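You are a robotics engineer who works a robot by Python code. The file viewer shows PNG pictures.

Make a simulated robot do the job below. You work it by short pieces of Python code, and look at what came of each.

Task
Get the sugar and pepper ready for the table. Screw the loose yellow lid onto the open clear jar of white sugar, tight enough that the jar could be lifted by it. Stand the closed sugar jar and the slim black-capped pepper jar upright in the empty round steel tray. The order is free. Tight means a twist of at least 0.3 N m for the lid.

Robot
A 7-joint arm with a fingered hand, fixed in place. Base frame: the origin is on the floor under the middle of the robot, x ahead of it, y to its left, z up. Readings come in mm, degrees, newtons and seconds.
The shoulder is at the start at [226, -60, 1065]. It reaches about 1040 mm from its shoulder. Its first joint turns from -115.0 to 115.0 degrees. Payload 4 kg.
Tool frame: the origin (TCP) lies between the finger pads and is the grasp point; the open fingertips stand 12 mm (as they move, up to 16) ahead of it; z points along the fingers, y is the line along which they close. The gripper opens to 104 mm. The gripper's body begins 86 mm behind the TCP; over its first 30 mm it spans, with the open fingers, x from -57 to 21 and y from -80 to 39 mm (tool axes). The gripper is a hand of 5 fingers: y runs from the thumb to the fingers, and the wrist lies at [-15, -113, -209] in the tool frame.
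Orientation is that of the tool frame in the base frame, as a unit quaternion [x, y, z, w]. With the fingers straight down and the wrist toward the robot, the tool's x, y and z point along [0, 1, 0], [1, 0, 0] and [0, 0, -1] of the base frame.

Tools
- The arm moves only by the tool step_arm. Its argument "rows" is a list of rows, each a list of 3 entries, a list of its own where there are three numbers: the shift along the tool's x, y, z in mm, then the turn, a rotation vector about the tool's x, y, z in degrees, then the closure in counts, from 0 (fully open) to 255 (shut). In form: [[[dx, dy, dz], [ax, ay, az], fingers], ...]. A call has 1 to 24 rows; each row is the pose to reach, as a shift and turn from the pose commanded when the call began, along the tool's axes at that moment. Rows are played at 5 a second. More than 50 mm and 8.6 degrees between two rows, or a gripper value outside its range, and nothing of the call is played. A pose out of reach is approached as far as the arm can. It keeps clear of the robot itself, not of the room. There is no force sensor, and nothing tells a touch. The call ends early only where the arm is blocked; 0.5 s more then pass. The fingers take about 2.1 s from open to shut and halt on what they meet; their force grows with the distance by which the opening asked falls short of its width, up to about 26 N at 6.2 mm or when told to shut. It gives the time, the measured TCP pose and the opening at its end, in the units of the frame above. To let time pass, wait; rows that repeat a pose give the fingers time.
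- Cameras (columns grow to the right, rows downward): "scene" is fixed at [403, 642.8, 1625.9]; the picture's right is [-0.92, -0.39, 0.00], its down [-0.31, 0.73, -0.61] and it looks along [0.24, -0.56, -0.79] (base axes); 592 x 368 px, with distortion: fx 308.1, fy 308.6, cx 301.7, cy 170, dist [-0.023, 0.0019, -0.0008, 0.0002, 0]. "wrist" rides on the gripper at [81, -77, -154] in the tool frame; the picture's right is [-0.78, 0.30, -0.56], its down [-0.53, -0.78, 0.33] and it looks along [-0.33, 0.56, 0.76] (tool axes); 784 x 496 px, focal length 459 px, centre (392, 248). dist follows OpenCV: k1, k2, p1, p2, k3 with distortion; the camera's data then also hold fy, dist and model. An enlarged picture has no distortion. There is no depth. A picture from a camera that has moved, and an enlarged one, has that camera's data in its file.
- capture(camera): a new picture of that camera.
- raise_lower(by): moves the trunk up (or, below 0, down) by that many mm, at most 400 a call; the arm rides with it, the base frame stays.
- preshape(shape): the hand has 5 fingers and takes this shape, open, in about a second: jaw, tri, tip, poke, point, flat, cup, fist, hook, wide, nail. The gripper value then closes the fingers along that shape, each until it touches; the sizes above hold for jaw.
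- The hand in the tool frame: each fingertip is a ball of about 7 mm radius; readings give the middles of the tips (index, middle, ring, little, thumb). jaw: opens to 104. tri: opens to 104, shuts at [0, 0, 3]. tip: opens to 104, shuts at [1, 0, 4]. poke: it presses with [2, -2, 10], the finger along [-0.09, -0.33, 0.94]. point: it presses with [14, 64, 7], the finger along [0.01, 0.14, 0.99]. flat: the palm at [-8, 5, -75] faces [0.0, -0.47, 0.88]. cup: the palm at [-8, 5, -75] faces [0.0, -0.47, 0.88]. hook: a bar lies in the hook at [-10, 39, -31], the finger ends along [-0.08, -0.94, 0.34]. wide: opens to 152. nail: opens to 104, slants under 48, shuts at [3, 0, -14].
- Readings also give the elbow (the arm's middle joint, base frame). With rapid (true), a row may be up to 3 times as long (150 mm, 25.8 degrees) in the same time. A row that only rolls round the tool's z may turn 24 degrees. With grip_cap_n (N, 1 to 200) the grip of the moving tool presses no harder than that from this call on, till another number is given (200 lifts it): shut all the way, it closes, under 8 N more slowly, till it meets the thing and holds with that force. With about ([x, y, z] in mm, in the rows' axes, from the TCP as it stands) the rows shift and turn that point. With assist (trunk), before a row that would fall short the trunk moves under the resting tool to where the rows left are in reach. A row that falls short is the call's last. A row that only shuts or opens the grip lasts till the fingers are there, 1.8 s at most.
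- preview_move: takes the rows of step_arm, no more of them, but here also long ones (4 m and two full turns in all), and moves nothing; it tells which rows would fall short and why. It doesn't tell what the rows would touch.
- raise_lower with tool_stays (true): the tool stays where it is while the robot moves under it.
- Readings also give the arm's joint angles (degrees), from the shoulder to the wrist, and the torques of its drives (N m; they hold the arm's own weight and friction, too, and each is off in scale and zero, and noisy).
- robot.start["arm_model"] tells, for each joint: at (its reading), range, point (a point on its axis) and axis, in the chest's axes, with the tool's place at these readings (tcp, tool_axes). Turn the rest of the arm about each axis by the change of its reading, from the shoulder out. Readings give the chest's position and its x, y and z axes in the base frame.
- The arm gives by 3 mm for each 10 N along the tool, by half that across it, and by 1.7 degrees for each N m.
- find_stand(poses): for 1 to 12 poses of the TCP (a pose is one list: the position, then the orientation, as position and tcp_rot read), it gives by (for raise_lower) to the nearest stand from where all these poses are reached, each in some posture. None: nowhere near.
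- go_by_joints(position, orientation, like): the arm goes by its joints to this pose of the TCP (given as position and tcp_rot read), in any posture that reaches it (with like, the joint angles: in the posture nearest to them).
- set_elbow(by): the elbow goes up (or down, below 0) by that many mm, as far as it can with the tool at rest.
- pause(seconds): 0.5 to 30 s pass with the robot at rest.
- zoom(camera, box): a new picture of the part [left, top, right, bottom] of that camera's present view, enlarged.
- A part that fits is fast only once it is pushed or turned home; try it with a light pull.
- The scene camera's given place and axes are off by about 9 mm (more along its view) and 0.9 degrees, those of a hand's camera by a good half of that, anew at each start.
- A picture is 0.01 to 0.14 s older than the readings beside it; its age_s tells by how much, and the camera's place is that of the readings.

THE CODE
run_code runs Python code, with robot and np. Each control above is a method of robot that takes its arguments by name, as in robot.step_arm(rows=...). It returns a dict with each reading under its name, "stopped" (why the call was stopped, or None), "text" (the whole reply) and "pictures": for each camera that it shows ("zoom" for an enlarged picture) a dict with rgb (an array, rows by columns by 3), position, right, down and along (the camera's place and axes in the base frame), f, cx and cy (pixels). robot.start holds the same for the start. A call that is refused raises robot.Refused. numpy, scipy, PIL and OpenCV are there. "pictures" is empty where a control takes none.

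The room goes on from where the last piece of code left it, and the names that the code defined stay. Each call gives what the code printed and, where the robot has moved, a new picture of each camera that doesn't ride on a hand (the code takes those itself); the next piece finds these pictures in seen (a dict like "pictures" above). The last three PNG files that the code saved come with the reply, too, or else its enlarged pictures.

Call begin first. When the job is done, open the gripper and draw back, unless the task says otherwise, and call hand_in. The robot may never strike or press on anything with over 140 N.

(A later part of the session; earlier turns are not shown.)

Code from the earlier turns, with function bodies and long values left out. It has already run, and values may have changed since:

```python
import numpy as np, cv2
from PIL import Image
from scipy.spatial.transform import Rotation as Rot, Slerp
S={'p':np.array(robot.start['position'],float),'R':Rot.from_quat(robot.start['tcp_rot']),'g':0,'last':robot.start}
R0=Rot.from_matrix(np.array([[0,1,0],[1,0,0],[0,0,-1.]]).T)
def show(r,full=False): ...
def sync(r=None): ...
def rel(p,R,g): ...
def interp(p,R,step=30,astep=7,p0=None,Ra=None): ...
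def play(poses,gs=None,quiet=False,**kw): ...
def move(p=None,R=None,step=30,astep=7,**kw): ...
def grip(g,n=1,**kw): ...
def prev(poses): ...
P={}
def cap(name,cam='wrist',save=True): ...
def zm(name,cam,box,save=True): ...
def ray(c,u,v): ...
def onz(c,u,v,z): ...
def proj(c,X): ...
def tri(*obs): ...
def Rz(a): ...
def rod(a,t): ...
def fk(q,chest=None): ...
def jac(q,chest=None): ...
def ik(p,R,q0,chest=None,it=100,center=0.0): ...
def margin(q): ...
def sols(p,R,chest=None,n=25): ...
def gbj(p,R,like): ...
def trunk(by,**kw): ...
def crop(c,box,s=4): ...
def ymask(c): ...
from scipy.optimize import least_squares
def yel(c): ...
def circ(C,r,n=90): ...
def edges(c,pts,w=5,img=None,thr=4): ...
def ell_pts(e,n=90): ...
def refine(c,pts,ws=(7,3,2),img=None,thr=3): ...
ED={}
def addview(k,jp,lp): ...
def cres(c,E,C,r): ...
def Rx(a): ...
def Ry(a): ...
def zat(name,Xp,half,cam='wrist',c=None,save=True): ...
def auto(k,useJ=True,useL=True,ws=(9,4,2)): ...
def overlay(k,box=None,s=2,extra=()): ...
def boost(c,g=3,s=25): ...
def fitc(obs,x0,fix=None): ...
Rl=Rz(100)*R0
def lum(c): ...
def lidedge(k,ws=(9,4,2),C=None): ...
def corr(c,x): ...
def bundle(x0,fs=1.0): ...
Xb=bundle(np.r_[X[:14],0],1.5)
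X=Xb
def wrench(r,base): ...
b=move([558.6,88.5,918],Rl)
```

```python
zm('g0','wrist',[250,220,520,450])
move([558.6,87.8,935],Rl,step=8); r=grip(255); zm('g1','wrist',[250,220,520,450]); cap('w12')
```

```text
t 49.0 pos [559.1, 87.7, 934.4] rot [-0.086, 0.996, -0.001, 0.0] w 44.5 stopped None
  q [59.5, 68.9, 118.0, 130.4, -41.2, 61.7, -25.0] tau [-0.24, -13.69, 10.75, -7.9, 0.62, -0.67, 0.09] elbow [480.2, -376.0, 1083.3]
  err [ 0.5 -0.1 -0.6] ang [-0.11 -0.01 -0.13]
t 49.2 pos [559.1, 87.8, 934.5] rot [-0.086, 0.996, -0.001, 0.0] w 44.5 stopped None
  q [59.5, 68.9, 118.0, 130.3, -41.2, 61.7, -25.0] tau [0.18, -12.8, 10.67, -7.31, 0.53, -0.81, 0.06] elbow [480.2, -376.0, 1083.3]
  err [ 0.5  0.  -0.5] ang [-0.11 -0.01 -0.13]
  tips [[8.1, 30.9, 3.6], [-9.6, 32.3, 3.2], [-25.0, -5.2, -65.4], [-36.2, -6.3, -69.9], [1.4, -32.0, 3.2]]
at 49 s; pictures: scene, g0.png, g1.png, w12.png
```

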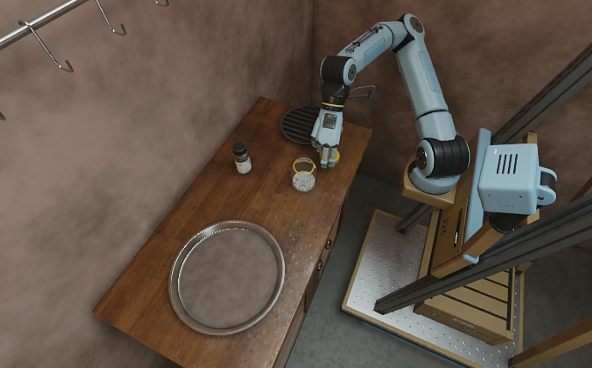

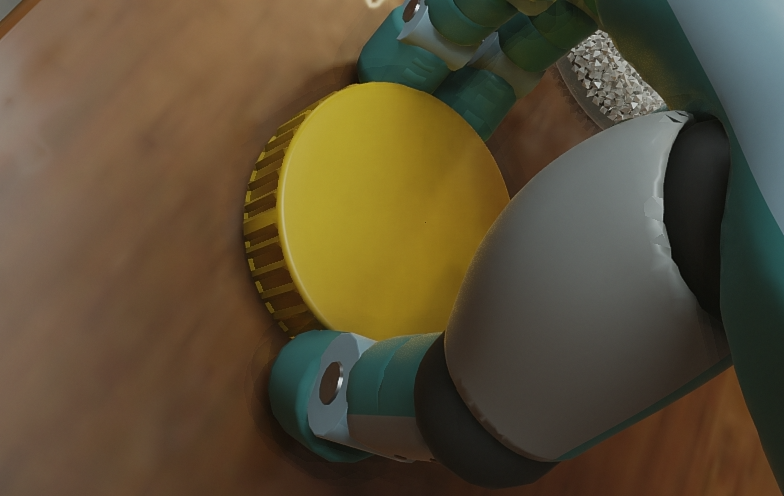

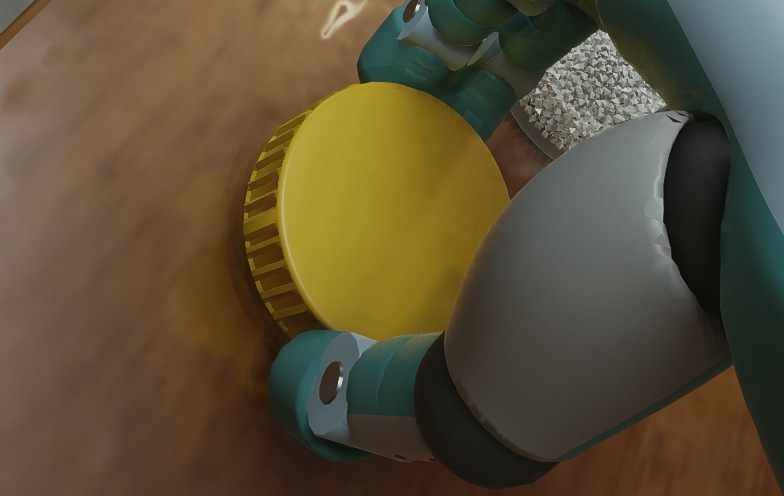

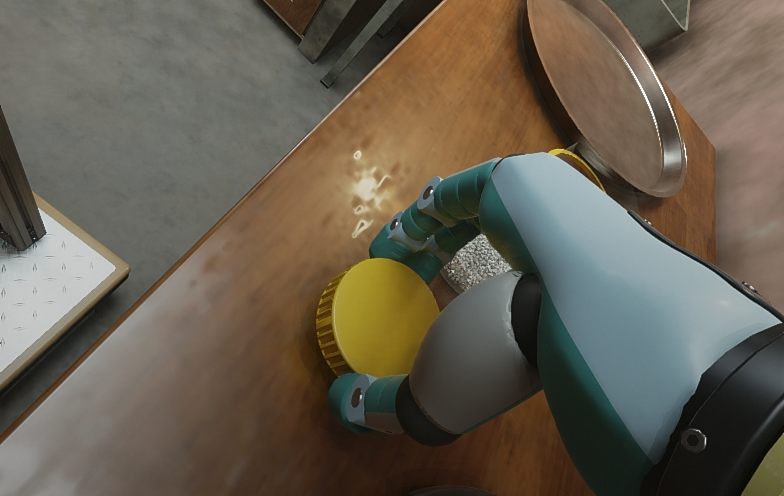

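```python
def toolcam(c,r):
    Rr=Rot.from_quat(r['tcp_rot']); d=dict(c); d['position']=Rr.inv().apply(c['position']-np.array(r['position']))
    for k in('right','down','along'): d[k]=Rr.inv().apply(c[k])
    return d
tc=toolcam(P['w12'],S['last']); print(tc['position'],tc['right'],tc['down'],tc['along'])
TC={k:tc[k] for k in('position','right','down','along')}
def intool(k): 
    d=dict(P[k]); d.update(TC); return corr(d,X)
def lid_in_hand(k,C0=(0,0,0),tilt=False):
    c=intool(k); C=np.array(C0,float); img=lum(P[k]); sc=c['f']/459
    ym=cv2.cvtColor(P[k]['rgb'],cv2.COLOR_RGB2HSV)
    for w_ in (8*sc,3*sc,2*sc):
        pts=proj(c,circ(C,28.7,120)); E=edges(P[k],pts,w_,img,thr=3)
        # drop points on the thumb's outline
        u=(E[:,0]-c['cx'])/sc+392; v=(E[:,1]-c['cy'])/sc+248
        E=E[(v<368)&~((v>303)&(u>385))]
        s=least_squares(lambda x:cres(c,E,x,28.7),C,loss='soft_l1',f_scale=0.3); C=s.x
    def ft(x):
        n=np.array([x[3],x[4],1.]); D=c['along']+((E[:,0]-c['cx'])/c['f'])[:,None]*c['right']+((E[:,1]-c['cy'])/c['f'])[:,None]*c['down']
        Xp=c['position']+D*(((x[:3]-c['position'])@n)/(D@n))[:,None]; return np.linalg.norm(Xp-x[:3],axis=1)-28.7
    s2=least_squares(ft,np.r_[C,0,0],loss='soft_l1',f_scale=0.3)
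    s3=least_squares(lambda x:cres(c,E,np.r_[x,-1.0],28.7),C[:2],loss='soft_l1',f_scale=0.3)
    print(k,len(E),'C',C.round(2),'rms',np.sqrt(np.mean(s.fun**2)).round(2),'tiltfit',s2.x[:3].round(1),np.degrees(s2.x[3:]).round(1),'z=-1:',s3.x.round(2))
    return C
for k in('w11','g0','g1','w12'): lid_in_hand(k)
Rs=Rz(135)*R0
print(prev([([559,88,1040],Rl),([599,187,1040],Rs),([599,187,997],Rs),([599,187,997],Rz(45)*R0),([599,187,997],Rz(-45)*R0),([599,187,997],Rz(-90)*R0)]))
```

```text
[  83.73252019  -77.70686173 -155.23101721] [-0.7753088   0.29658104 -0.55762568] [-0.53620865 -0.77573242  0.33285455] [-0.33379404  0.55704493  0.76043379]
w11 66 C [-0.71 -0.5  -2.17] rms 0.13 tiltfit [-0.7 -0.5 -2.1] [0.3 0.2] z=-1: [-1.1   0.28]
g0 67 C [-0.84 -0.63 -2.21] rms 0.15 tiltfit [-0.5 -1.2 -3.2] [ 0.4 -0.3] z=-1: [-1.25  0.18]
g1 67 C [-0.86 -0.66 -2.24] rms 0.14 tiltfit [-0.5 -1.3 -3.2] [ 0.5 -0.2] z=-1: [-1.28  0.17]
w12 65 C [-0.72 -0.51 -2.16] rms 0.12 tiltfit [-1.1  0.  -1.2] [-0.   0.5] z=-1: [-1.11  0.26]
would fall short: row 6 (row 6: joint 6, 7 at its end (1 is at the shoulder); short by 2.0 mm and 19.0 degrees; another posture of the arm reaches the last pose; with assist the robot looks for a place from which the rows are in reach)
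fingertips at the last pose, as now bent (base frame): [[607.0, 156.0, 993.0], [589.0, 155.0, 993.0], [574.0, 192.0, 1062.0], [562.0, 193.0, 1067.0], [600.0, 219.0, 994.0]]
at 49 s; pictures: scene
```

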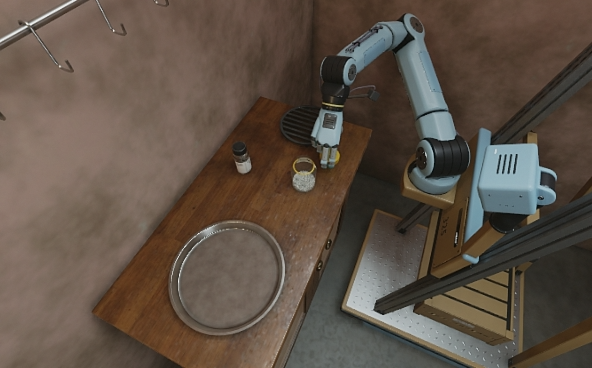

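```python
LT=np.array([-0.8,-0.4,0])
JXY=np.array([599.1,187.2])
def over(yaw,z,xy=None):
    R=Rz(yaw)*R0; xy=JXY if xy is None else xy
    return np.r_[xy,z]-R.apply(LT),R
move([559,88,1045],Rl,step=20)
move(*over(135,1045),step=20); move(*over(135,1025),step=10)
c=cap('w13'); zm('g2','wrist',[220,220,520,450]); zm('s','scene',[275,135,335,200])
Image.fromarray(overlay('g2',s=2,extra=[circ(X[6:9],29),circ(X[6:9]+[0,0,13.5],25.5)])).save('m.png')
```

```text
t 50.9 pos [558.6, 89.0, 1044.7] rot [-0.086, 0.996, -0.001, 0.001] w 43.8 stopped None
  q [58.3, 63.3, 127.7, 118.3, -32.0, 71.8, -24.9] tau [-0.12, -12.78, 10.08, -8.81, 0.67, -0.74, -0.02] elbow [475.3, -356.1, 1130.0]
  err [-0.4  1.  -0.3] ang [-0.1  -0.12 -0.13]
t 53.3 pos [598.9, 186.5, 1045.4] rot [-0.382, 0.924, -0.001, -0.002] w 43.0 stopped None
  q [29.4, 66.5, 117.9, 99.4, -31.3, 87.4, -48.4] tau [0.44, -15.27, 11.93, -6.0, 1.01, -0.51, 0.06] elbow [602.2, -216.4, 1101.6]
  err [ 0.6 -0.4  0.4] ang [-0.19  0.17 -0.08]
t 54.2 pos [597.5, 186.3, 1025.8] rot [-0.383, 0.924, -0.001, -0.001] w 43.1 stopped None
  q [30.1, 67.7, 116.8, 101.9, -32.3, 85.6, -48.8] tau [0.96, -15.52, 11.93, -5.51, 0.89, -0.65, -0.01] elbow [602.9, -223.3, 1092.9]
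  err [-0.8 -0.6  0.8] ang [-0.15  0.06  0.03]
at 54 s; pictures: scene, g2.png, s.png, m.png
```

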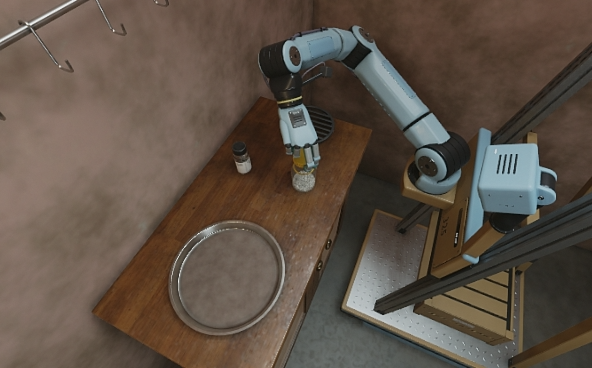

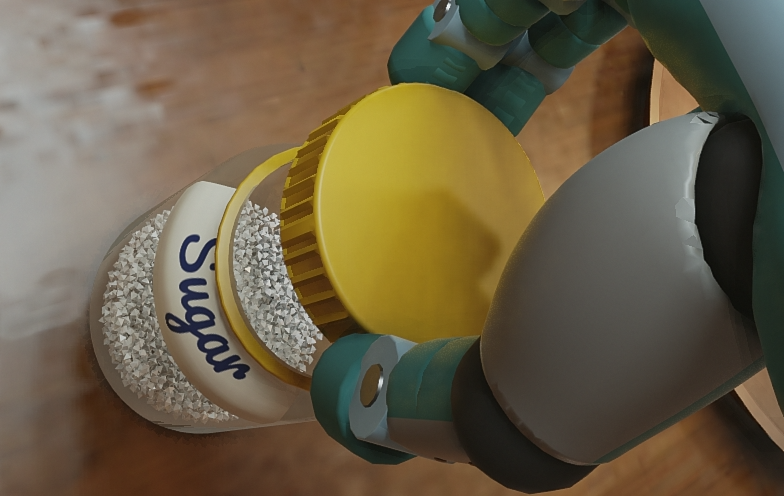

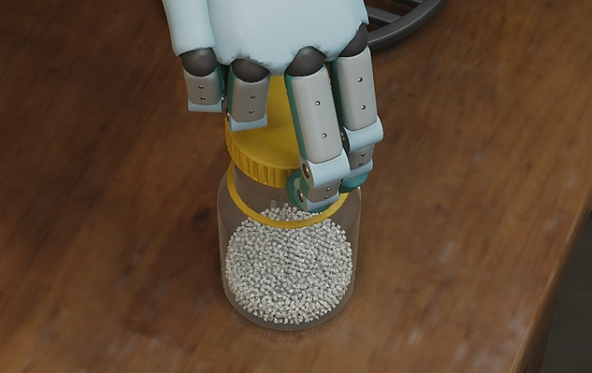

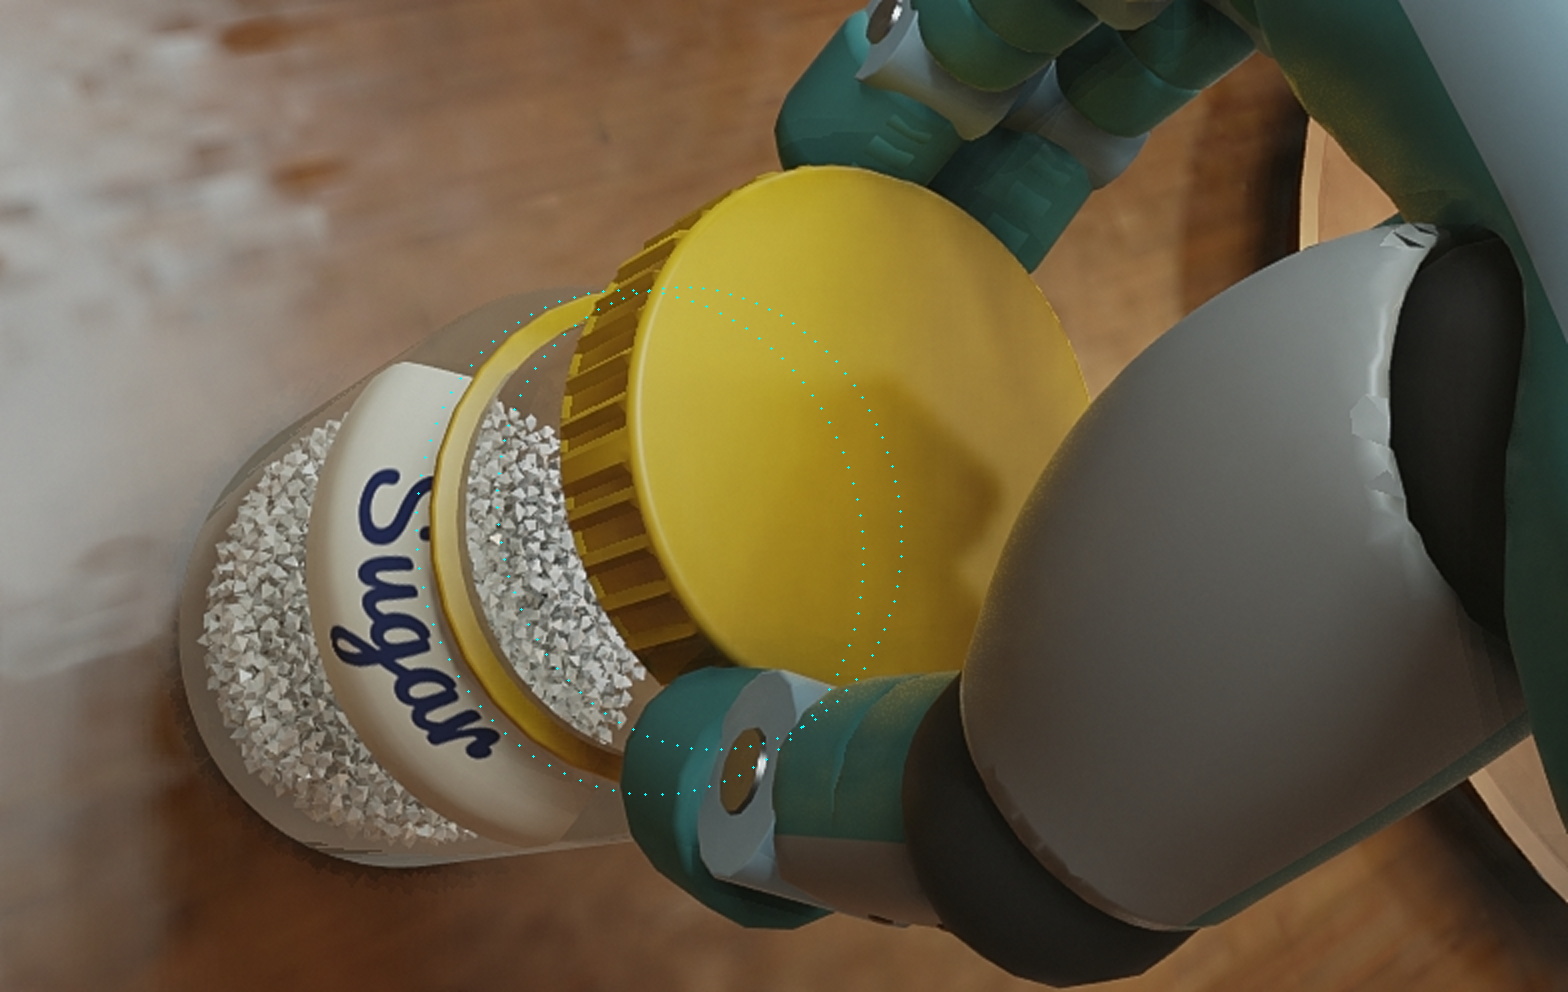

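```python
def turn(y0,y1,z0,z1=None,xy=None,astep=7,**kw):
    z1=z0 if z1 is None else z1; n=max(1,int(np.ceil(abs(y1-y0)/astep)))
    return play([over(y0+(y1-y0)*k/n,z0+(z1-z0)*k/n,xy) for k in range(1,n+1)],**kw)
RD={}
def gz(name,save=False):
    zm(name,'wrist',[220,220,520,450],save); RD[name]=(S['last'],S['p'].copy(),S['R'])
move(*over(135,1020)); gz('r135')
yy=135
for y in (90,45,0,-45):
    r=turn(yy,y,1020); gz('r%d'%y); yy=y
    if r['stopped']: break
ims=[P['r%d'%y]['rgb'][:, :520] for y in (135,90,45,0,-45)]
Image.fromarray(np.vstack([np.hstack(ims[:3]),np.hstack(ims[3:]+[ims[0]*0])])).save('m.png')
print(S['last']['fingertips'])
```

```text
t 54.7 pos [597.4, 186.0, 1019.9] rot [-0.382, 0.924, -0.001, -0.002] w 43.1 stopped None
  q [30.2, 68.0, 116.5, 102.4, -32.5, 85.1, -48.8] tau [0.79, -15.24, 11.81, -5.77, 0.88, -0.59, 0.02] elbow [607.2, -225.5, 1091.6]
  err [-0.9 -0.9 -0.1] ang [-0.19  0.17 -0.08]
t 56.6 pos [598.7, 186.7, 1020.0] rot [-0.002, 1.0, -0.003, -0.001] w 43.1 stopped None
  q [47.7, 54.4, 116.1, 115.4, -38.4, 58.5, -14.5] tau [0.8, -12.13, 11.0, -8.64, 0.21, -0.87, 0.08] elbow [506.9, -284.0, 1177.1]
  err [ 0.4 -0.9  0. ] ang [-0.34  0.11  0.23]
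t 58.4 pos [598.4, 187.6, 1020.2] rot [0.381, 0.924, 0.0, 0.0] w 43.0 stopped None
  q [71.4, 29.2, 123.8, 124.3, -41.8, 40.1, 27.8] tau [0.59, -5.08, 5.86, -11.51, -0.39, -0.84, 0.07] elbow [345.2, -227.5, 1293.2]
  err [-0.4 -0.4  0.2] ang [0.   0.   0.18]
t 60.2 pos [597.7, 187.6, 1021.1] rot [0.708, 0.706, -0.001, 0.001] w 43.0 stopped None
  q [75.1, 16.8, 131.5, 122.7, -53.0, 57.2, 81.1] tau [-0.12, -1.97, 2.47, -12.11, -0.82, -0.2, 0.1] elbow [306.1, -148.0, 1328.0]
  err [-1.8 -0.4  1.1] ang [-0.16  0.   -0.16]
t 62.0 pos [598.1, 187.3, 1021.0] rot [0.924, 0.383, -0.002, 0.003] w 43.0 stopped None
  q [70.1, -1.2, 120.7, 112.1, -37.4, 75.2, 107.8] tau [0.94, 2.34, -1.13, -11.66, -1.09, 0.36, 0.06] elbow [274.3, -22.6, 1336.4]
  err [-1.8 -0.2  1. ] ang [-0.41  0.08  0.03]
[[9.0, 31.4, 3.8], [-8.4, 32.3, 4.2], [-25.0, -4.0, -65.9], [-37.2, -5.7, -71.7], [0.0, -31.8, 3.2]]
at 62 s; pictures: scene, m.png
```

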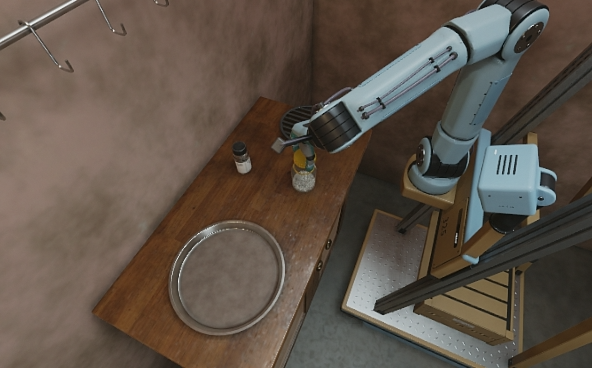

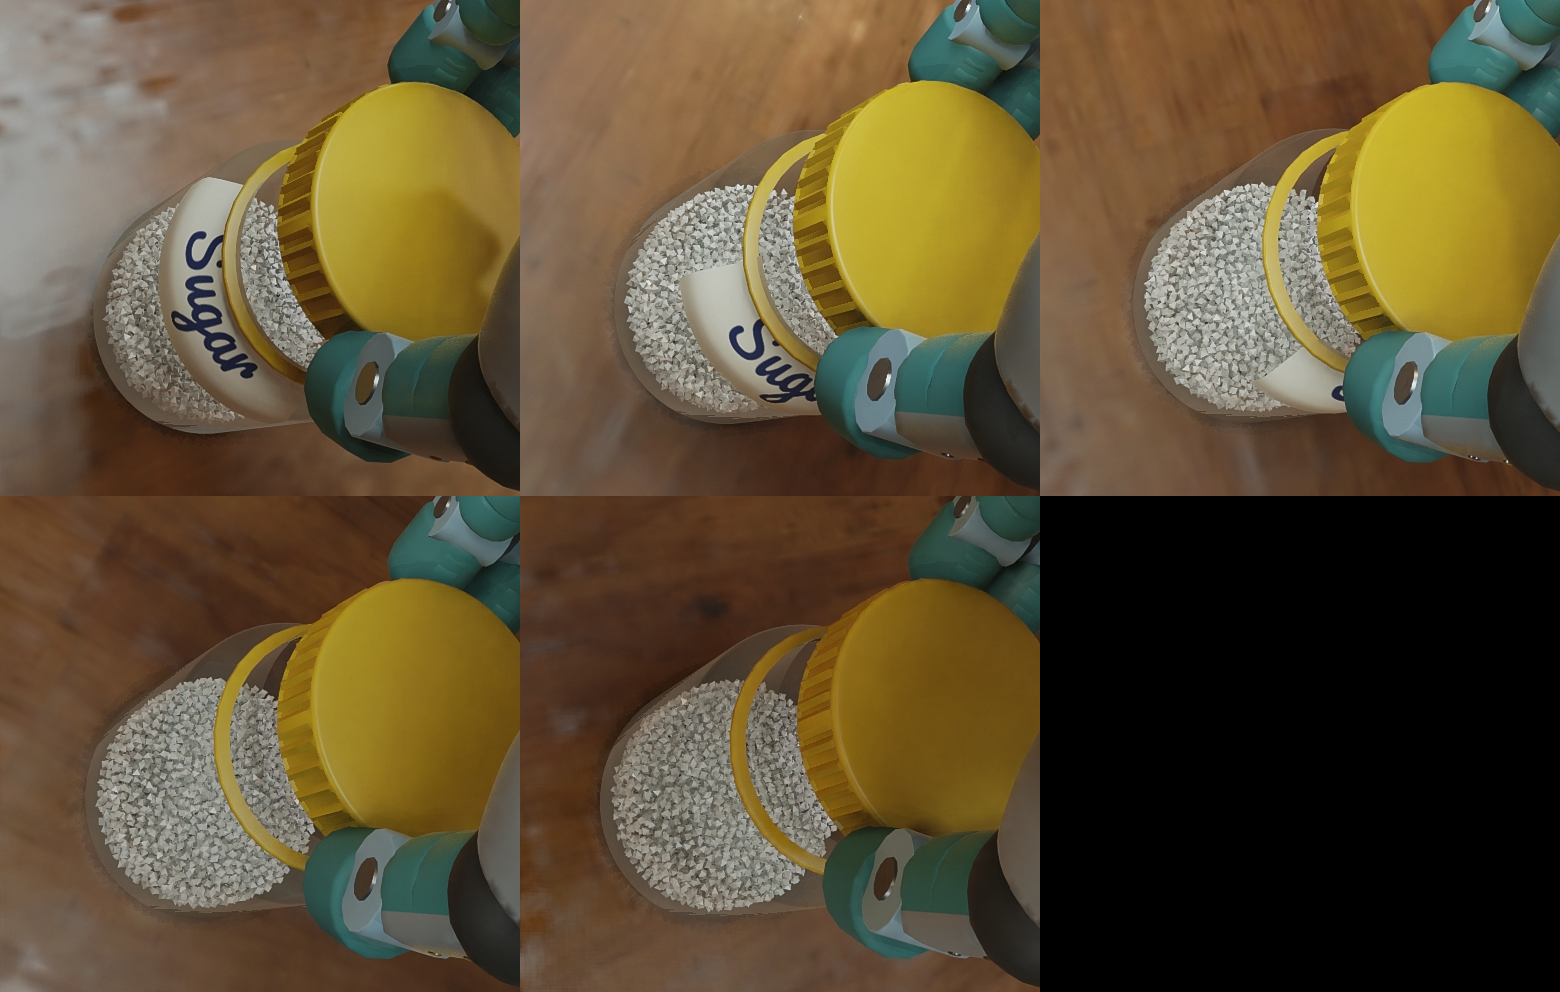

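```python
def ring_in_hand(k,z,C0=(0,0),vlim=None):
    c=intool(k); C=np.array(C0,float); sc=c['f']/459
    for w_ in (5*sc,2.5*sc,1.5*sc):
        pts=proj(c,circ(np.r_[C,z],29,180)); E=edges(P[k],pts,w_,None,thr=2)
        lidp=proj(c,circ([-0.8,-0.5,12.2],30.2,180)).astype(np.float32)
        keep=[cv2.pointPolygonTest(lidp,(float(a),float(b)),True)<-2 and a<300 and b<372 for a,b in E]
        E=E[keep]
        s=least_squares(lambda x:cres(c,E,np.r_[x,z],29),C,loss='soft_l1',f_scale=0.3); C=s.x
    return C,len(E),np.sqrt(np.mean(s.fun**2))
rows=[]
for y in (135,90,45,0,-45):
    k='r%d'%y; r,pc,Rc=RD[k]; L_=lid_in_hand(k); C,n,e=ring_in_hand(k,38.1)
    print(y,'ring',C.round(2),n,round(e,2),'world cmd',(pc+Rc.apply(np.r_[C,38.1])).round(1),'world meas',(np.array(r['position'])+Rot.from_quat(r['tcp_rot']).apply(np.r_[C,38.1])).round(1))
    rows.append((Rc,pc,C))
# unknown: jar xy (in commanded coordinates) and a fixed camera bias in the tool frame
A=[];b=[]
for Rc,pc,C in rows:
    M=Rc.as_matrix()[:2,:2]; A.append(np.hstack([np.eye(2),M])); b.append(pc[:2]+M@C)
sol=np.linalg.lstsq(np.vstack(A),np.concatenate(b),rcond=None)[0]; print(sol.round(2),(np.vstack(A)@sol-np.concatenate(b)).round(1))
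```

```text
r135 66 C [-1.32 -0.09 -1.67] rms 0.11 tiltfit [-1.2 -0.3 -2. ] [0.3 0. ] z=-1: [-1.55  0.36]
135 ring [-1.66 -1.5 ] 59 0.11 world cmd [600.5 187.  981.9] world meas [599.5 186.  981.8]
r90 67 C [-0.27 -0.47 -1.8 ] rms 0.19 tiltfit [ 0.9 -2.3 -4.9] [ 1. -1.] z=-1: [-0.53  0.07]
90 ring [-0.83  0.48] 65 0.09 world cmd [599.1 188.1 981.9] world meas [599.5 187.  981.9]
r45 65 C [-1.14 -0.44 -1.92] rms 0.23 tiltfit [ 1.  -3.8 -7.5] [ 1.7 -1.7] z=-1: [-1.45  0.19]
45 ring [-0.54  0.78] 67 0.07 world cmd [599.8 188.2 981.9] world meas [599.3 187.8 982.1]
r0 66 C [-1.18 -0.52 -1.97] rms 0.25 tiltfit [ 0.8 -3.8 -7.3] [ 1.7 -1.6] z=-1: [-1.51  0.15]
0 ring [1.26 0.14] 71 0.07 world cmd [599.6 189.3 981.9] world meas [597.8 188.8 983. ]
r-45 66 C [-1.34 -0.38 -1.75] rms 0.26 tiltfit [ 1.2 -4.5 -8.4] [ 2. -2.] z=-1: [-1.59  0.13]
-45 ring [ 1.77 -0.74] 70 0.06 world cmd [600.7 189.3 981.9] world meas [598.8 188.8 982.9]
[ 6.0044e+02  1.8826e+02  9.0000e-01 -5.9000e-01] [-0.3  0.2  0.4 -0.4 -0.4  0.3  0.2 -0.1 -0.   0.1]
at 62 s; pictures: none, as the robot has not moved
```

```python
JXY=np.array([600.3,188.2]); LT=np.array([-0.8,-0.3,0])
turn(-45,135,1020)
b=move(*over(135,1012)); 
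for z in (1009,1007,1005,1003,1001,999.5,998):
    r=move(*over(135,z),quiet=True); W=wrench(r,b); print(z,r['position'],r['joint torques'],W.round(1),r['gripper_width'])
    if W[2]>4: break
gz('g3',True); zm('s','scene',[275,135,335,200]); lid_in_hand('g3')
```

```text
t 68.4 pos [599.8, 188.1, 1020.9] rot [-0.382, 0.924, -0.001, 0.001] w 42.8 stopped None
  q [25.4, 75.3, 123.4, 101.8, -39.7, 91.2, -41.1] tau [0.19, -16.68, 11.49, -4.95, 0.91, -0.53, 0.12] elbow [636.3, -203.9, 1040.8]
  err [0.3 0.3 0.9] ang [-0.06 -0.15 -0.08]
t 69.3 pos [598.3, 187.6, 1011.9] rot [-0.382, 0.924, -0.002, 0.001] w 42.8 stopped None
  q [25.8, 75.8, 122.9, 102.8, -40.1, 90.6, -41.1] tau [-0.53, -16.97, 11.27, -4.99, 0.8, -0.75, 0.07] elbow [634.6, -206.5, 1038.1]
  err [-1.2 -0.2 -0.1] ang [-0.17 -0.19 -0.08]
1009 [599.2, 186.7, 1009.6] [1.05, -16.23, 12.48, -3.9, 0.82, -0.67, 0.11] [ 4.4  6.2  2.5 -1.6  0.6  0.7] 42.8
1007 [598.0, 186.9, 1007.0] [0.5, -15.67, 11.81, -4.39, 0.81, -0.7, 0.08] [ 2.2  4.2  2.8 -1.3  0.1  0.3] 43.0
1005 [599.2, 187.7, 1005.6] [0.32, -16.32, 11.88, -4.16, 0.75, -0.69, 0.18] [ 3.   3.6  2.2 -1.   0.4  0.5] 43.0
1003 [599.4, 186.9, 1003.0] [0.79, -16.34, 11.55, -4.43, 0.8, -0.74, 0.06] [ 2.2  4.   2.3 -1.   0.3  0.5] 43.0
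1001 [598.8, 186.3, 1000.5] [0.48, -16.72, 11.58, -3.91, 0.82, -0.52, 0.02] [ 3.2  4.   2.2 -0.8  0.5  0.4] 42.8
999.5 [598.9, 186.4, 1000.2] [-0.36, -15.89, 10.24, -2.71, 0.45, -0.44, -0.01] [ 4.4  2.7  7.  -0.9  0.6  0.4] 42.7
g3 66 C [-0.7  -0.65 -2.2 ] rms 0.14 tiltfit [-1.  -0.1 -1.5] [-0.9 -0.1] z=-1: [-1.08  0.12]
at 72 s; pictures: scene, g3.png, s.png
```

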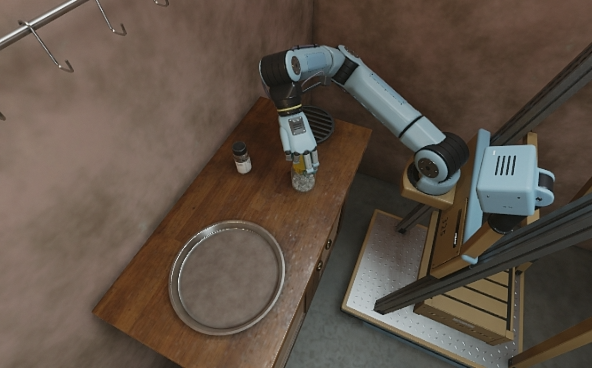

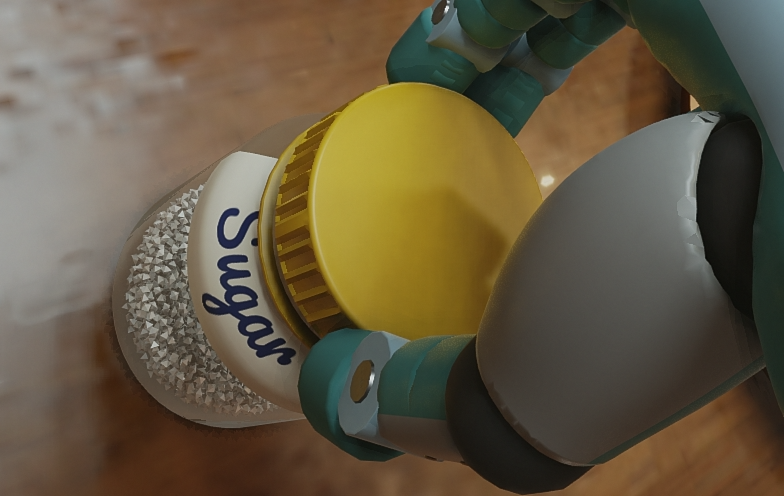

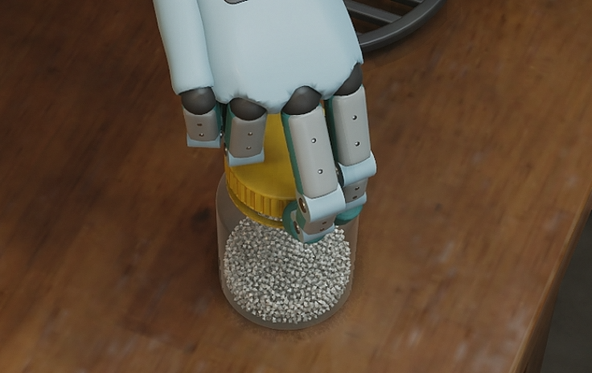

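```python
LOG=[]
def snap(tag,yaw):
    n='%s_%d'%(tag,len(LOG)); gz(n); zm('s'+n,'scene',[275,140,335,200],False); LOG.append((n,yaw,S['p'][2],S['last'])); return n
def sheet(ns):
    a=[np.vstack([cv2.resize(P[n]['rgb'][60:460,60:460],(380,380)),cv2.resize(P['s'+n]['rgb'][:,110:480],(380,380))]) for n in ns]
    Image.fromarray(np.hstack(a)).save('m.png')
move(*over(135,998.5))
ns=[snap('a',135)]
yy=135; zz=998.5
for y,z in ((105,998.2),(75,997.9),(45,997.6)):
    r=turn(yy,y,zz,z,astep=5); yy,zz=y,z; ns.append(snap('a',y))
    if r['stopped']: break
sheet(ns)
```

```text
t 72.6 pos [599.0, 186.4, 1000.2] rot [-0.382, 0.924, -0.001, 0.001] w 42.7 stopped None
  q [26.2, 76.6, 122.1, 104.1, -40.7, 89.7, -41.5] tau [-0.42, -15.76, 10.02, -3.45, 0.61, -0.47, 0.04] elbow [636.9, -211.6, 1029.7]
  err [-0.5 -1.4  1.7] ang [-0.06 -0.15 -0.08]
t 74.3 pos [600.1, 187.9, 1000.0] rot [-0.132, 0.991, 0.002, -0.002] w 42.6 stopped None
  q [36.4, 71.1, 120.7, 113.3, -47.8, 72.9, -17.7] tau [1.03, -14.99, 9.42, -4.79, -0.15, -0.13, 0.01] elbow [590.9, -264.6, 1072.5]
  err [ 0.7 -0.4  1.8] ang [0.2  0.26 0.17]
t 75.9 pos [598.9, 189.5, 1001.1] rot [0.129, 0.992, 0.0, 0.0] w 42.6 stopped None
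  q [46.3, 59.4, 119.3, 121.5, -56.2, 59.0, 12.0] tau [1.25, -11.66, 7.53, -6.81, -0.32, -0.3, 0.02] elbow [523.0, -292.3, 1149.6]
  err [-0.7  0.8  3.2] ang [0.   0.   0.18]
t 77.6 pos [599.7, 188.9, 999.9] rot [0.381, 0.925, 0.002, -0.001] w 42.6 stopped None
  q [55.7, 43.2, 120.1, 126.3, -62.2, 51.8, 44.9] tau [-0.33, -9.02, 5.15, -8.36, 0.02, 0.29, 0.06] elbow [441.1, -268.0, 1236.8]
  err [-0.2 -0.1  2.3] ang [0.26 0.02 0.23]
at 78 s; pictures: scene, m.png
```

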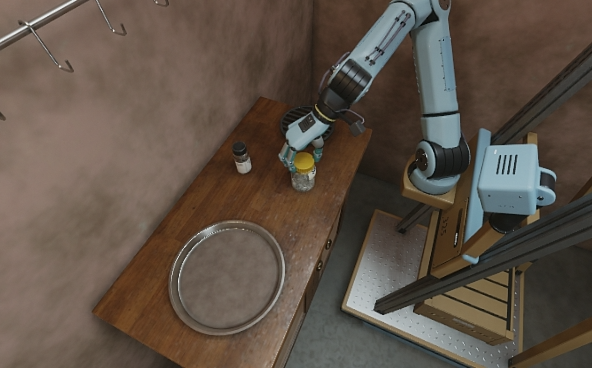

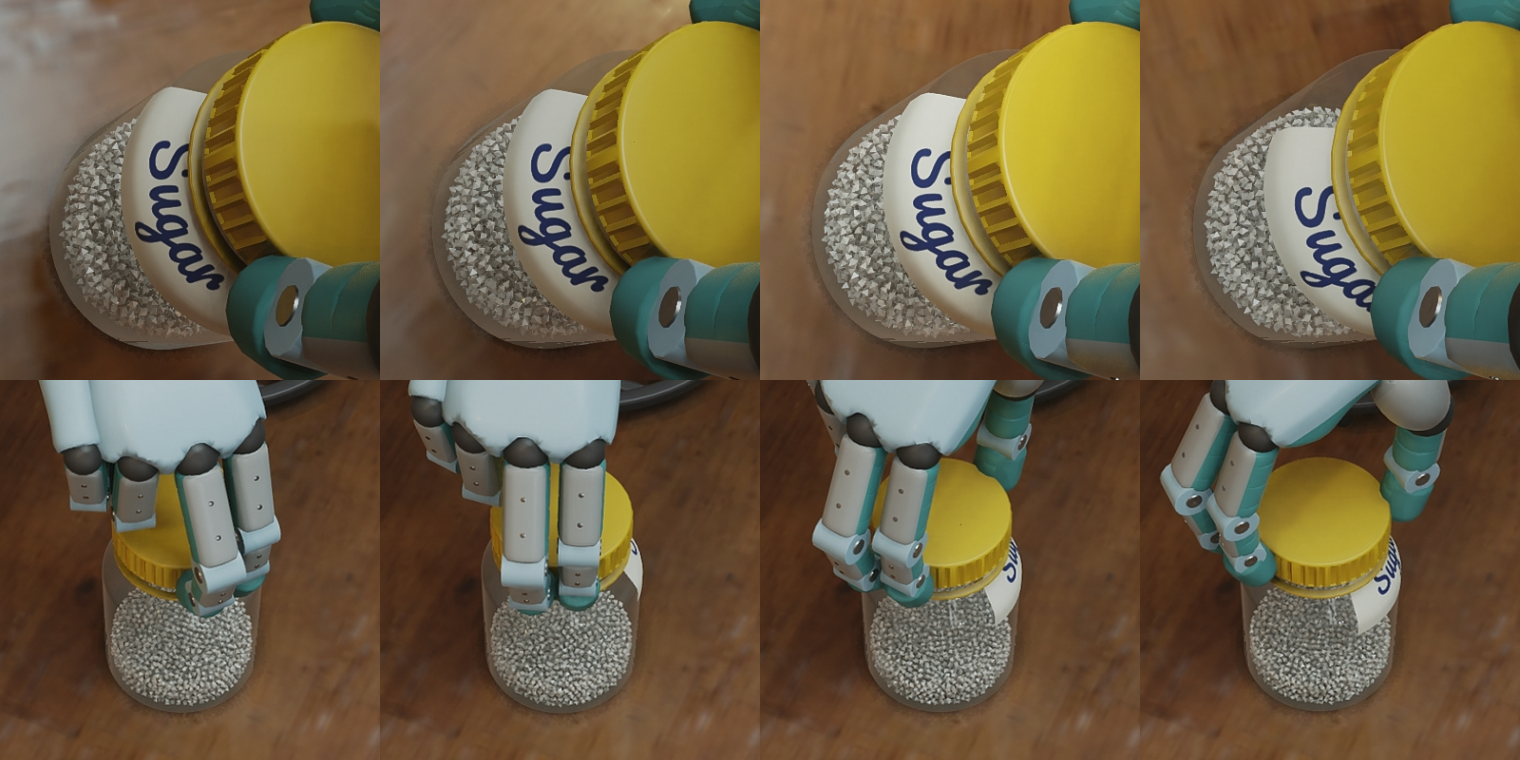

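```python
def unwrap(c,Cxy,zs,r,a0,a1,tool=False):
    an=np.radians(np.arange(a0,a1,0.25)); A,Z=np.meshgrid(an,zs)
    rr=r(Z) if callable(r) else r
    Xp=np.c_[(Cxy[0]+rr*np.cos(A)).ravel(),(Cxy[1]+rr*np.sin(A)).ravel(),Z.ravel()]
    uv=proj(c,Xp).astype(np.float32)
    return cv2.remap(c['rgb'],uv[:,0].reshape(A.shape),uv[:,1].reshape(A.shape),cv2.INTER_LINEAR)
for y,z in ((25,995.5),(0,995.2)):
    if y==25: move(*over(yy,z))
    r=turn(yy,y,z,z,astep=5); yy,zz=y,z; ns.append(snap('a',y))
    if r['stopped']: break
sheet(ns[-3:])
```

```text
t 78.1 pos [599.8, 189.1, 999.7] rot [0.381, 0.925, 0.001, 0.001] w 42.8 stopped None
  q [55.7, 43.0, 120.1, 126.4, -62.5, 51.7, 45.0] tau [-0.16, -8.59, 4.22, -6.27, -0.14, 0.08, 0.09] elbow [433.9, -268.0, 1237.9]
  err [-0.1  0.1  4.2] ang [ 0.06 -0.15  0.23]
t 79.4 pos [601.7, 188.9, 999.7] rot [0.536, 0.844, 0.003, 0.001] w 42.8 stopped None
  q [61.4, 31.5, 122.0, 127.3, -63.0, 51.8, 65.7] tau [1.59, -6.45, 2.18, -6.87, 0.24, 0.6, -0.06] elbow [382.9, -223.1, 1286.7]
  err [ 1.5 -0.2  4.2] ang [ 0.23 -0.28  0.16]
t 80.8 pos [602.1, 188.7, 999.6] rot [0.706, 0.708, 0.0, 0.003] w 42.8 stopped None
  q [64.9, 19.2, 123.5, 125.0, -58.5, 58.1, 86.5] tau [1.0, -3.46, 1.06, -6.96, 0.66, 0.66, -0.11] elbow [334.2, -152.6, 1321.5]
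  err [ 1.5 -0.3  4.4] ang [-0.24 -0.24  0.16]
at 81 s; pictures: scene, m.png
```

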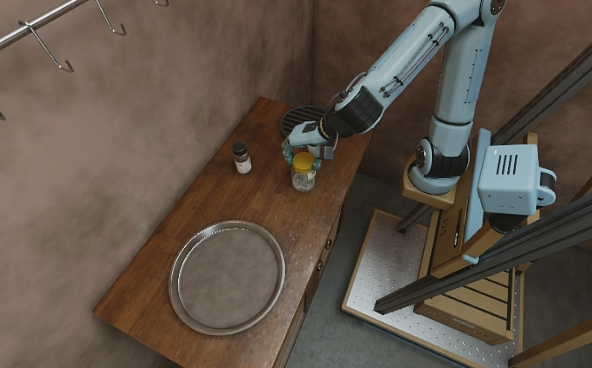

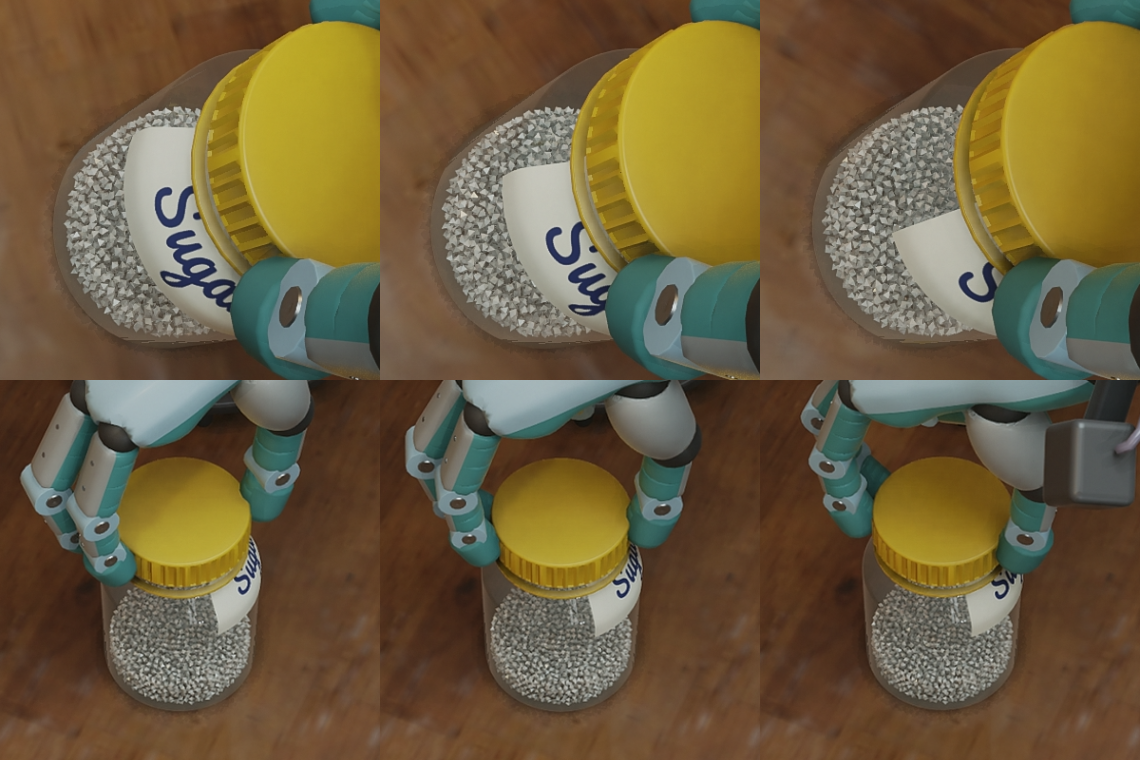

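```python
r=turn(0,-45,995.2,994.8,astep=5); ns.append(snap('a',-45)); lid_in_hand(ns[-1]); print(r['fingertips'])
move(*over(-45,999.0))
grip(60)
ns.append(snap('a',-45))
turn(-45,135,1001)
ns.append(snap('a',135)); lid_in_hand(ns[-1])
sheet(ns[-3:])
```

```text
t 83.0 pos [602.1, 187.8, 998.5] rot [0.923, 0.384, -0.001, 0.003] w 42.9 stopped None
  q [66.5, -3.9, 115.2, 114.2, -36.0, 71.0, 107.7] tau [0.41, 1.75, -1.17, -7.66, 0.79, 0.32, -0.07] elbow [268.7, -6.9, 1332.2]
  err [ 1.  -0.8  3.7] ang [-0.36 -0.03  0.18]
a_6 66 C [-0.93 -0.95 -3.55] rms 0.22 tiltfit [ 1.4 -4.7 -9.8] [ 1.4 -2.3] z=-1: [-1.78  0.78]
[[9.2, 30.8, 3.5], [-9.3, 32.3, 4.1], [-25.0, -4.0, -65.9], [-37.2, -5.7, -71.7], [1.1, -31.5, 3.2]]
t 84.2 pos [601.7, 188.3, 999.0] rot [0.924, 0.383, -0.003, 0.002] w 42.8 stopped None
  q [66.4, -4.0, 115.1, 114.0, -35.7, 71.2, 107.4] tau [-0.04, 2.31, -1.67, -10.25, -0.69, 0.34, 0.02] elbow [267.9, -2.9, 1338.1]
  err [ 0.6 -0.3  0. ] ang [-0.34  0.23  0.03]
t 86.2 pos [601.6, 188.1, 998.2] rot [0.924, 0.383, -0.003, 0.003] w 80.2 stopped None
  q [66.5, -4.0, 115.1, 114.1, -35.6, 71.1, 107.4] tau [0.13, 2.19, -1.99, -11.5, -1.05, 0.32, 0.13] elbow [267.9, -2.9, 1338.1]
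  err [ 0.5 -0.5 -0.8] ang [-0.45  0.19  0.03]
  tips [[8.4, 47.1, 4.1], [-8.2, 47.0, 4.2], [-24.7, -6.9, -56.4], [-35.7, -8.7, -62.2], [0.2, -47.7, 3.4]]
t 92.4 pos [599.9, 187.8, 999.4] rot [-0.384, 0.924, 0.002, -0.002] w 80.2 stopped None
  q [26.0, 77.2, 122.2, 104.0, -40.8, 89.9, -41.4] tau [-0.39, -16.47, 11.78, -4.75, 0.88, -0.54, 0.03] elbow [636.6, -206.0, 1028.3]
  err [ 0.4 -0.  -1.6] ang [0.12 0.3  0.13]
a_8 67 C [ 0.6  -0.71 -1.6 ] rms 0.11 tiltfit [ 0.5 -0.5 -1.5] [-0.8 -0.4] z=-1: [ 0.41 -0.32]
at 92 s; pictures: scene, m.png
```

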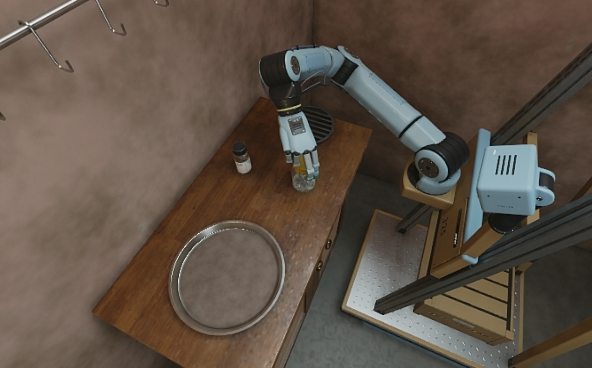

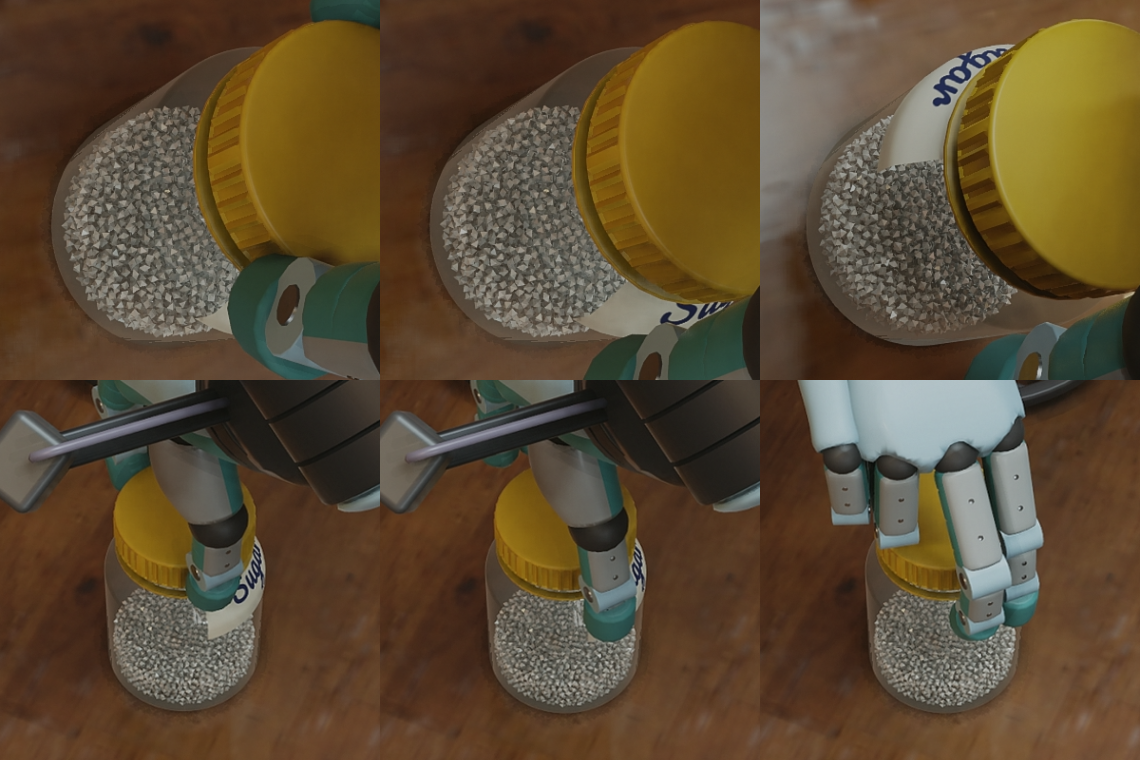

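```python
def recentre(n,ref=(-0.9,-0.5)):
    global JXY
    C=lid_in_hand(n); d=S['R'].apply([C[0]-ref[0],C[1]-ref[1],0])[:2]; JXY=JXY+d; print('JXY',JXY.round(1),'lid top',round(S['p'][2]-C[2],1)); return S['p'][2]-C[2]
top_=recentre(ns[-1])
move(*over(135,1000.3)); grip(150,grip_cap_n=8,quiet=True); grip(255,grip_cap_n=200)
ns=[]
move(*over(135,994.8)); ns.append(snap('b',135)); yy=135; zz=994.8
for y,z in ((90,994.4),(45,994.0),(0,993.6)):
    r=turn(yy,y,zz,z,astep=5); yy,zz=y,z; ns.append(snap('b',y)); lid_in_hand(ns[-1])
    if r['stopped']: break
sheet(ns)
```

```text
a_8 67 C [ 0.6  -0.71 -1.6 ] rms 0.11 tiltfit [ 0.5 -0.5 -1.5] [-0.8 -0.4] z=-1: [ 0.41 -0.32]
JXY [599.4 187. ] lid top 1002.6
t 93.0 pos [599.5, 186.1, 1000.4] rot [-0.383, 0.924, 0.001, -0.003] w 80.2 stopped None
  q [26.1, 77.2, 122.2, 104.2, -40.9, 89.8, -41.4] tau [0.77, -16.54, 12.27, -4.02, 1.01, -0.73, 0.13] elbow [639.0, -207.4, 1027.9]
  err [ 0.9 -0.5  0.1] ang [-0.03  0.36  0.03]
  tips [[9.8, 32.1, 3.5], [-8.6, 32.0, 4.3], [-25.0, -7.9, -62.0], [-36.1, -7.3, -68.1], [-0.6, -34.7, 3.2]]
t 95.6 pos [599.5, 185.9, 1000.3] rot [-0.383, 0.924, 0.001, -0.003] w 44.7 stopped None
  q [26.1, 77.2, 122.2, 104.3, -40.9, 89.8, -41.3] tau [0.3, -16.85, 12.08, -4.25, 0.93, -0.68, 0.1] elbow [637.5, -210.7, 1029.5]
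  err [ 0.9 -0.7  0. ] ang [-0.03  0.36  0.03]
  tips [[9.3, 29.6, 5.1], [-9.1, 30.5, 4.3], [-25.0, -5.3, -65.1], [-37.2, -5.5, -69.7], [0.0, -33.3, 2.8]]
t 96.3 pos [598.6, 187.0, 998.6] rot [-0.383, 0.924, 0.0, 0.0] w 44.0 stopped None
  q [26.3, 77.2, 122.0, 104.5, -40.9, 89.6, -41.4] tau [-0.46, -15.29, 6.78, -1.71, -0.45, 0.28, -0.02] elbow [634.2, -209.0, 1029.7]
  err [-0.   0.4  3.8] ang [0.   0.   0.03]
t 98.5 pos [598.0, 186.9, 998.3] rot [-0.002, 1.0, 0.001, -0.001] w 43.7 stopped None
  q [41.2, 66.9, 120.2, 118.0, -52.7, 65.9, -3.1] tau [1.07, -13.56, 7.52, -3.47, 0.13, 0.41, 0.13] elbow [565.9, -284.3, 1100.0]
  err [-0.6 -0.4  3.9] ang [0.11 0.11 0.23]
b_10 67 C [-0.98 -1.75 -4.53] rms 0.21 tiltfit [-0.8 -2.  -5.2] [-0.6 -0.7] z=-1: [-2.11  0.54]
t 100.7 pos [599.3, 188.6, 997.3] rot [0.382, 0.924, 0.0, 0.003] w 43.7 stopped None
  q [55.9, 43.0, 120.1, 126.9, -62.9, 51.7, 45.5] tau [0.94, -8.66, 4.84, -5.83, -0.07, 0.23, 0.08] elbow [437.3, -266.3, 1239.2]
  err [0.3 0.8 3.3] ang [-0.13 -0.32  0.08]
b_11 65 C [-0.9  -1.55 -4.1 ] rms 0.24 tiltfit [-0.7 -1.9 -4.8] [-0.  -0.4] z=-1: [-1.94  0.5 ]
t 103.0 pos [600.8, 187.7, 996.3] rot [0.706, 0.708, 0.0, 0.004] w 43.7 stopped None
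  q [63.7, 19.8, 122.6, 125.6, -59.5, 58.3, 87.5] tau [1.25, -4.05, 1.74, -6.84, 0.26, 0.34, -0.01] elbow [337.6, -157.2, 1321.1]
  err [ 1.1 -0.1  2.7] ang [-0.32 -0.32  0.16]
b_12 66 C [-1.09 -1.32 -3.8 ] rms 0.21 tiltfit [-0.5 -2.2 -5.3] [ 0.4 -0.5] z=-1: [-2.04  0.55]
at 103 s; pictures: scene, m.png
```

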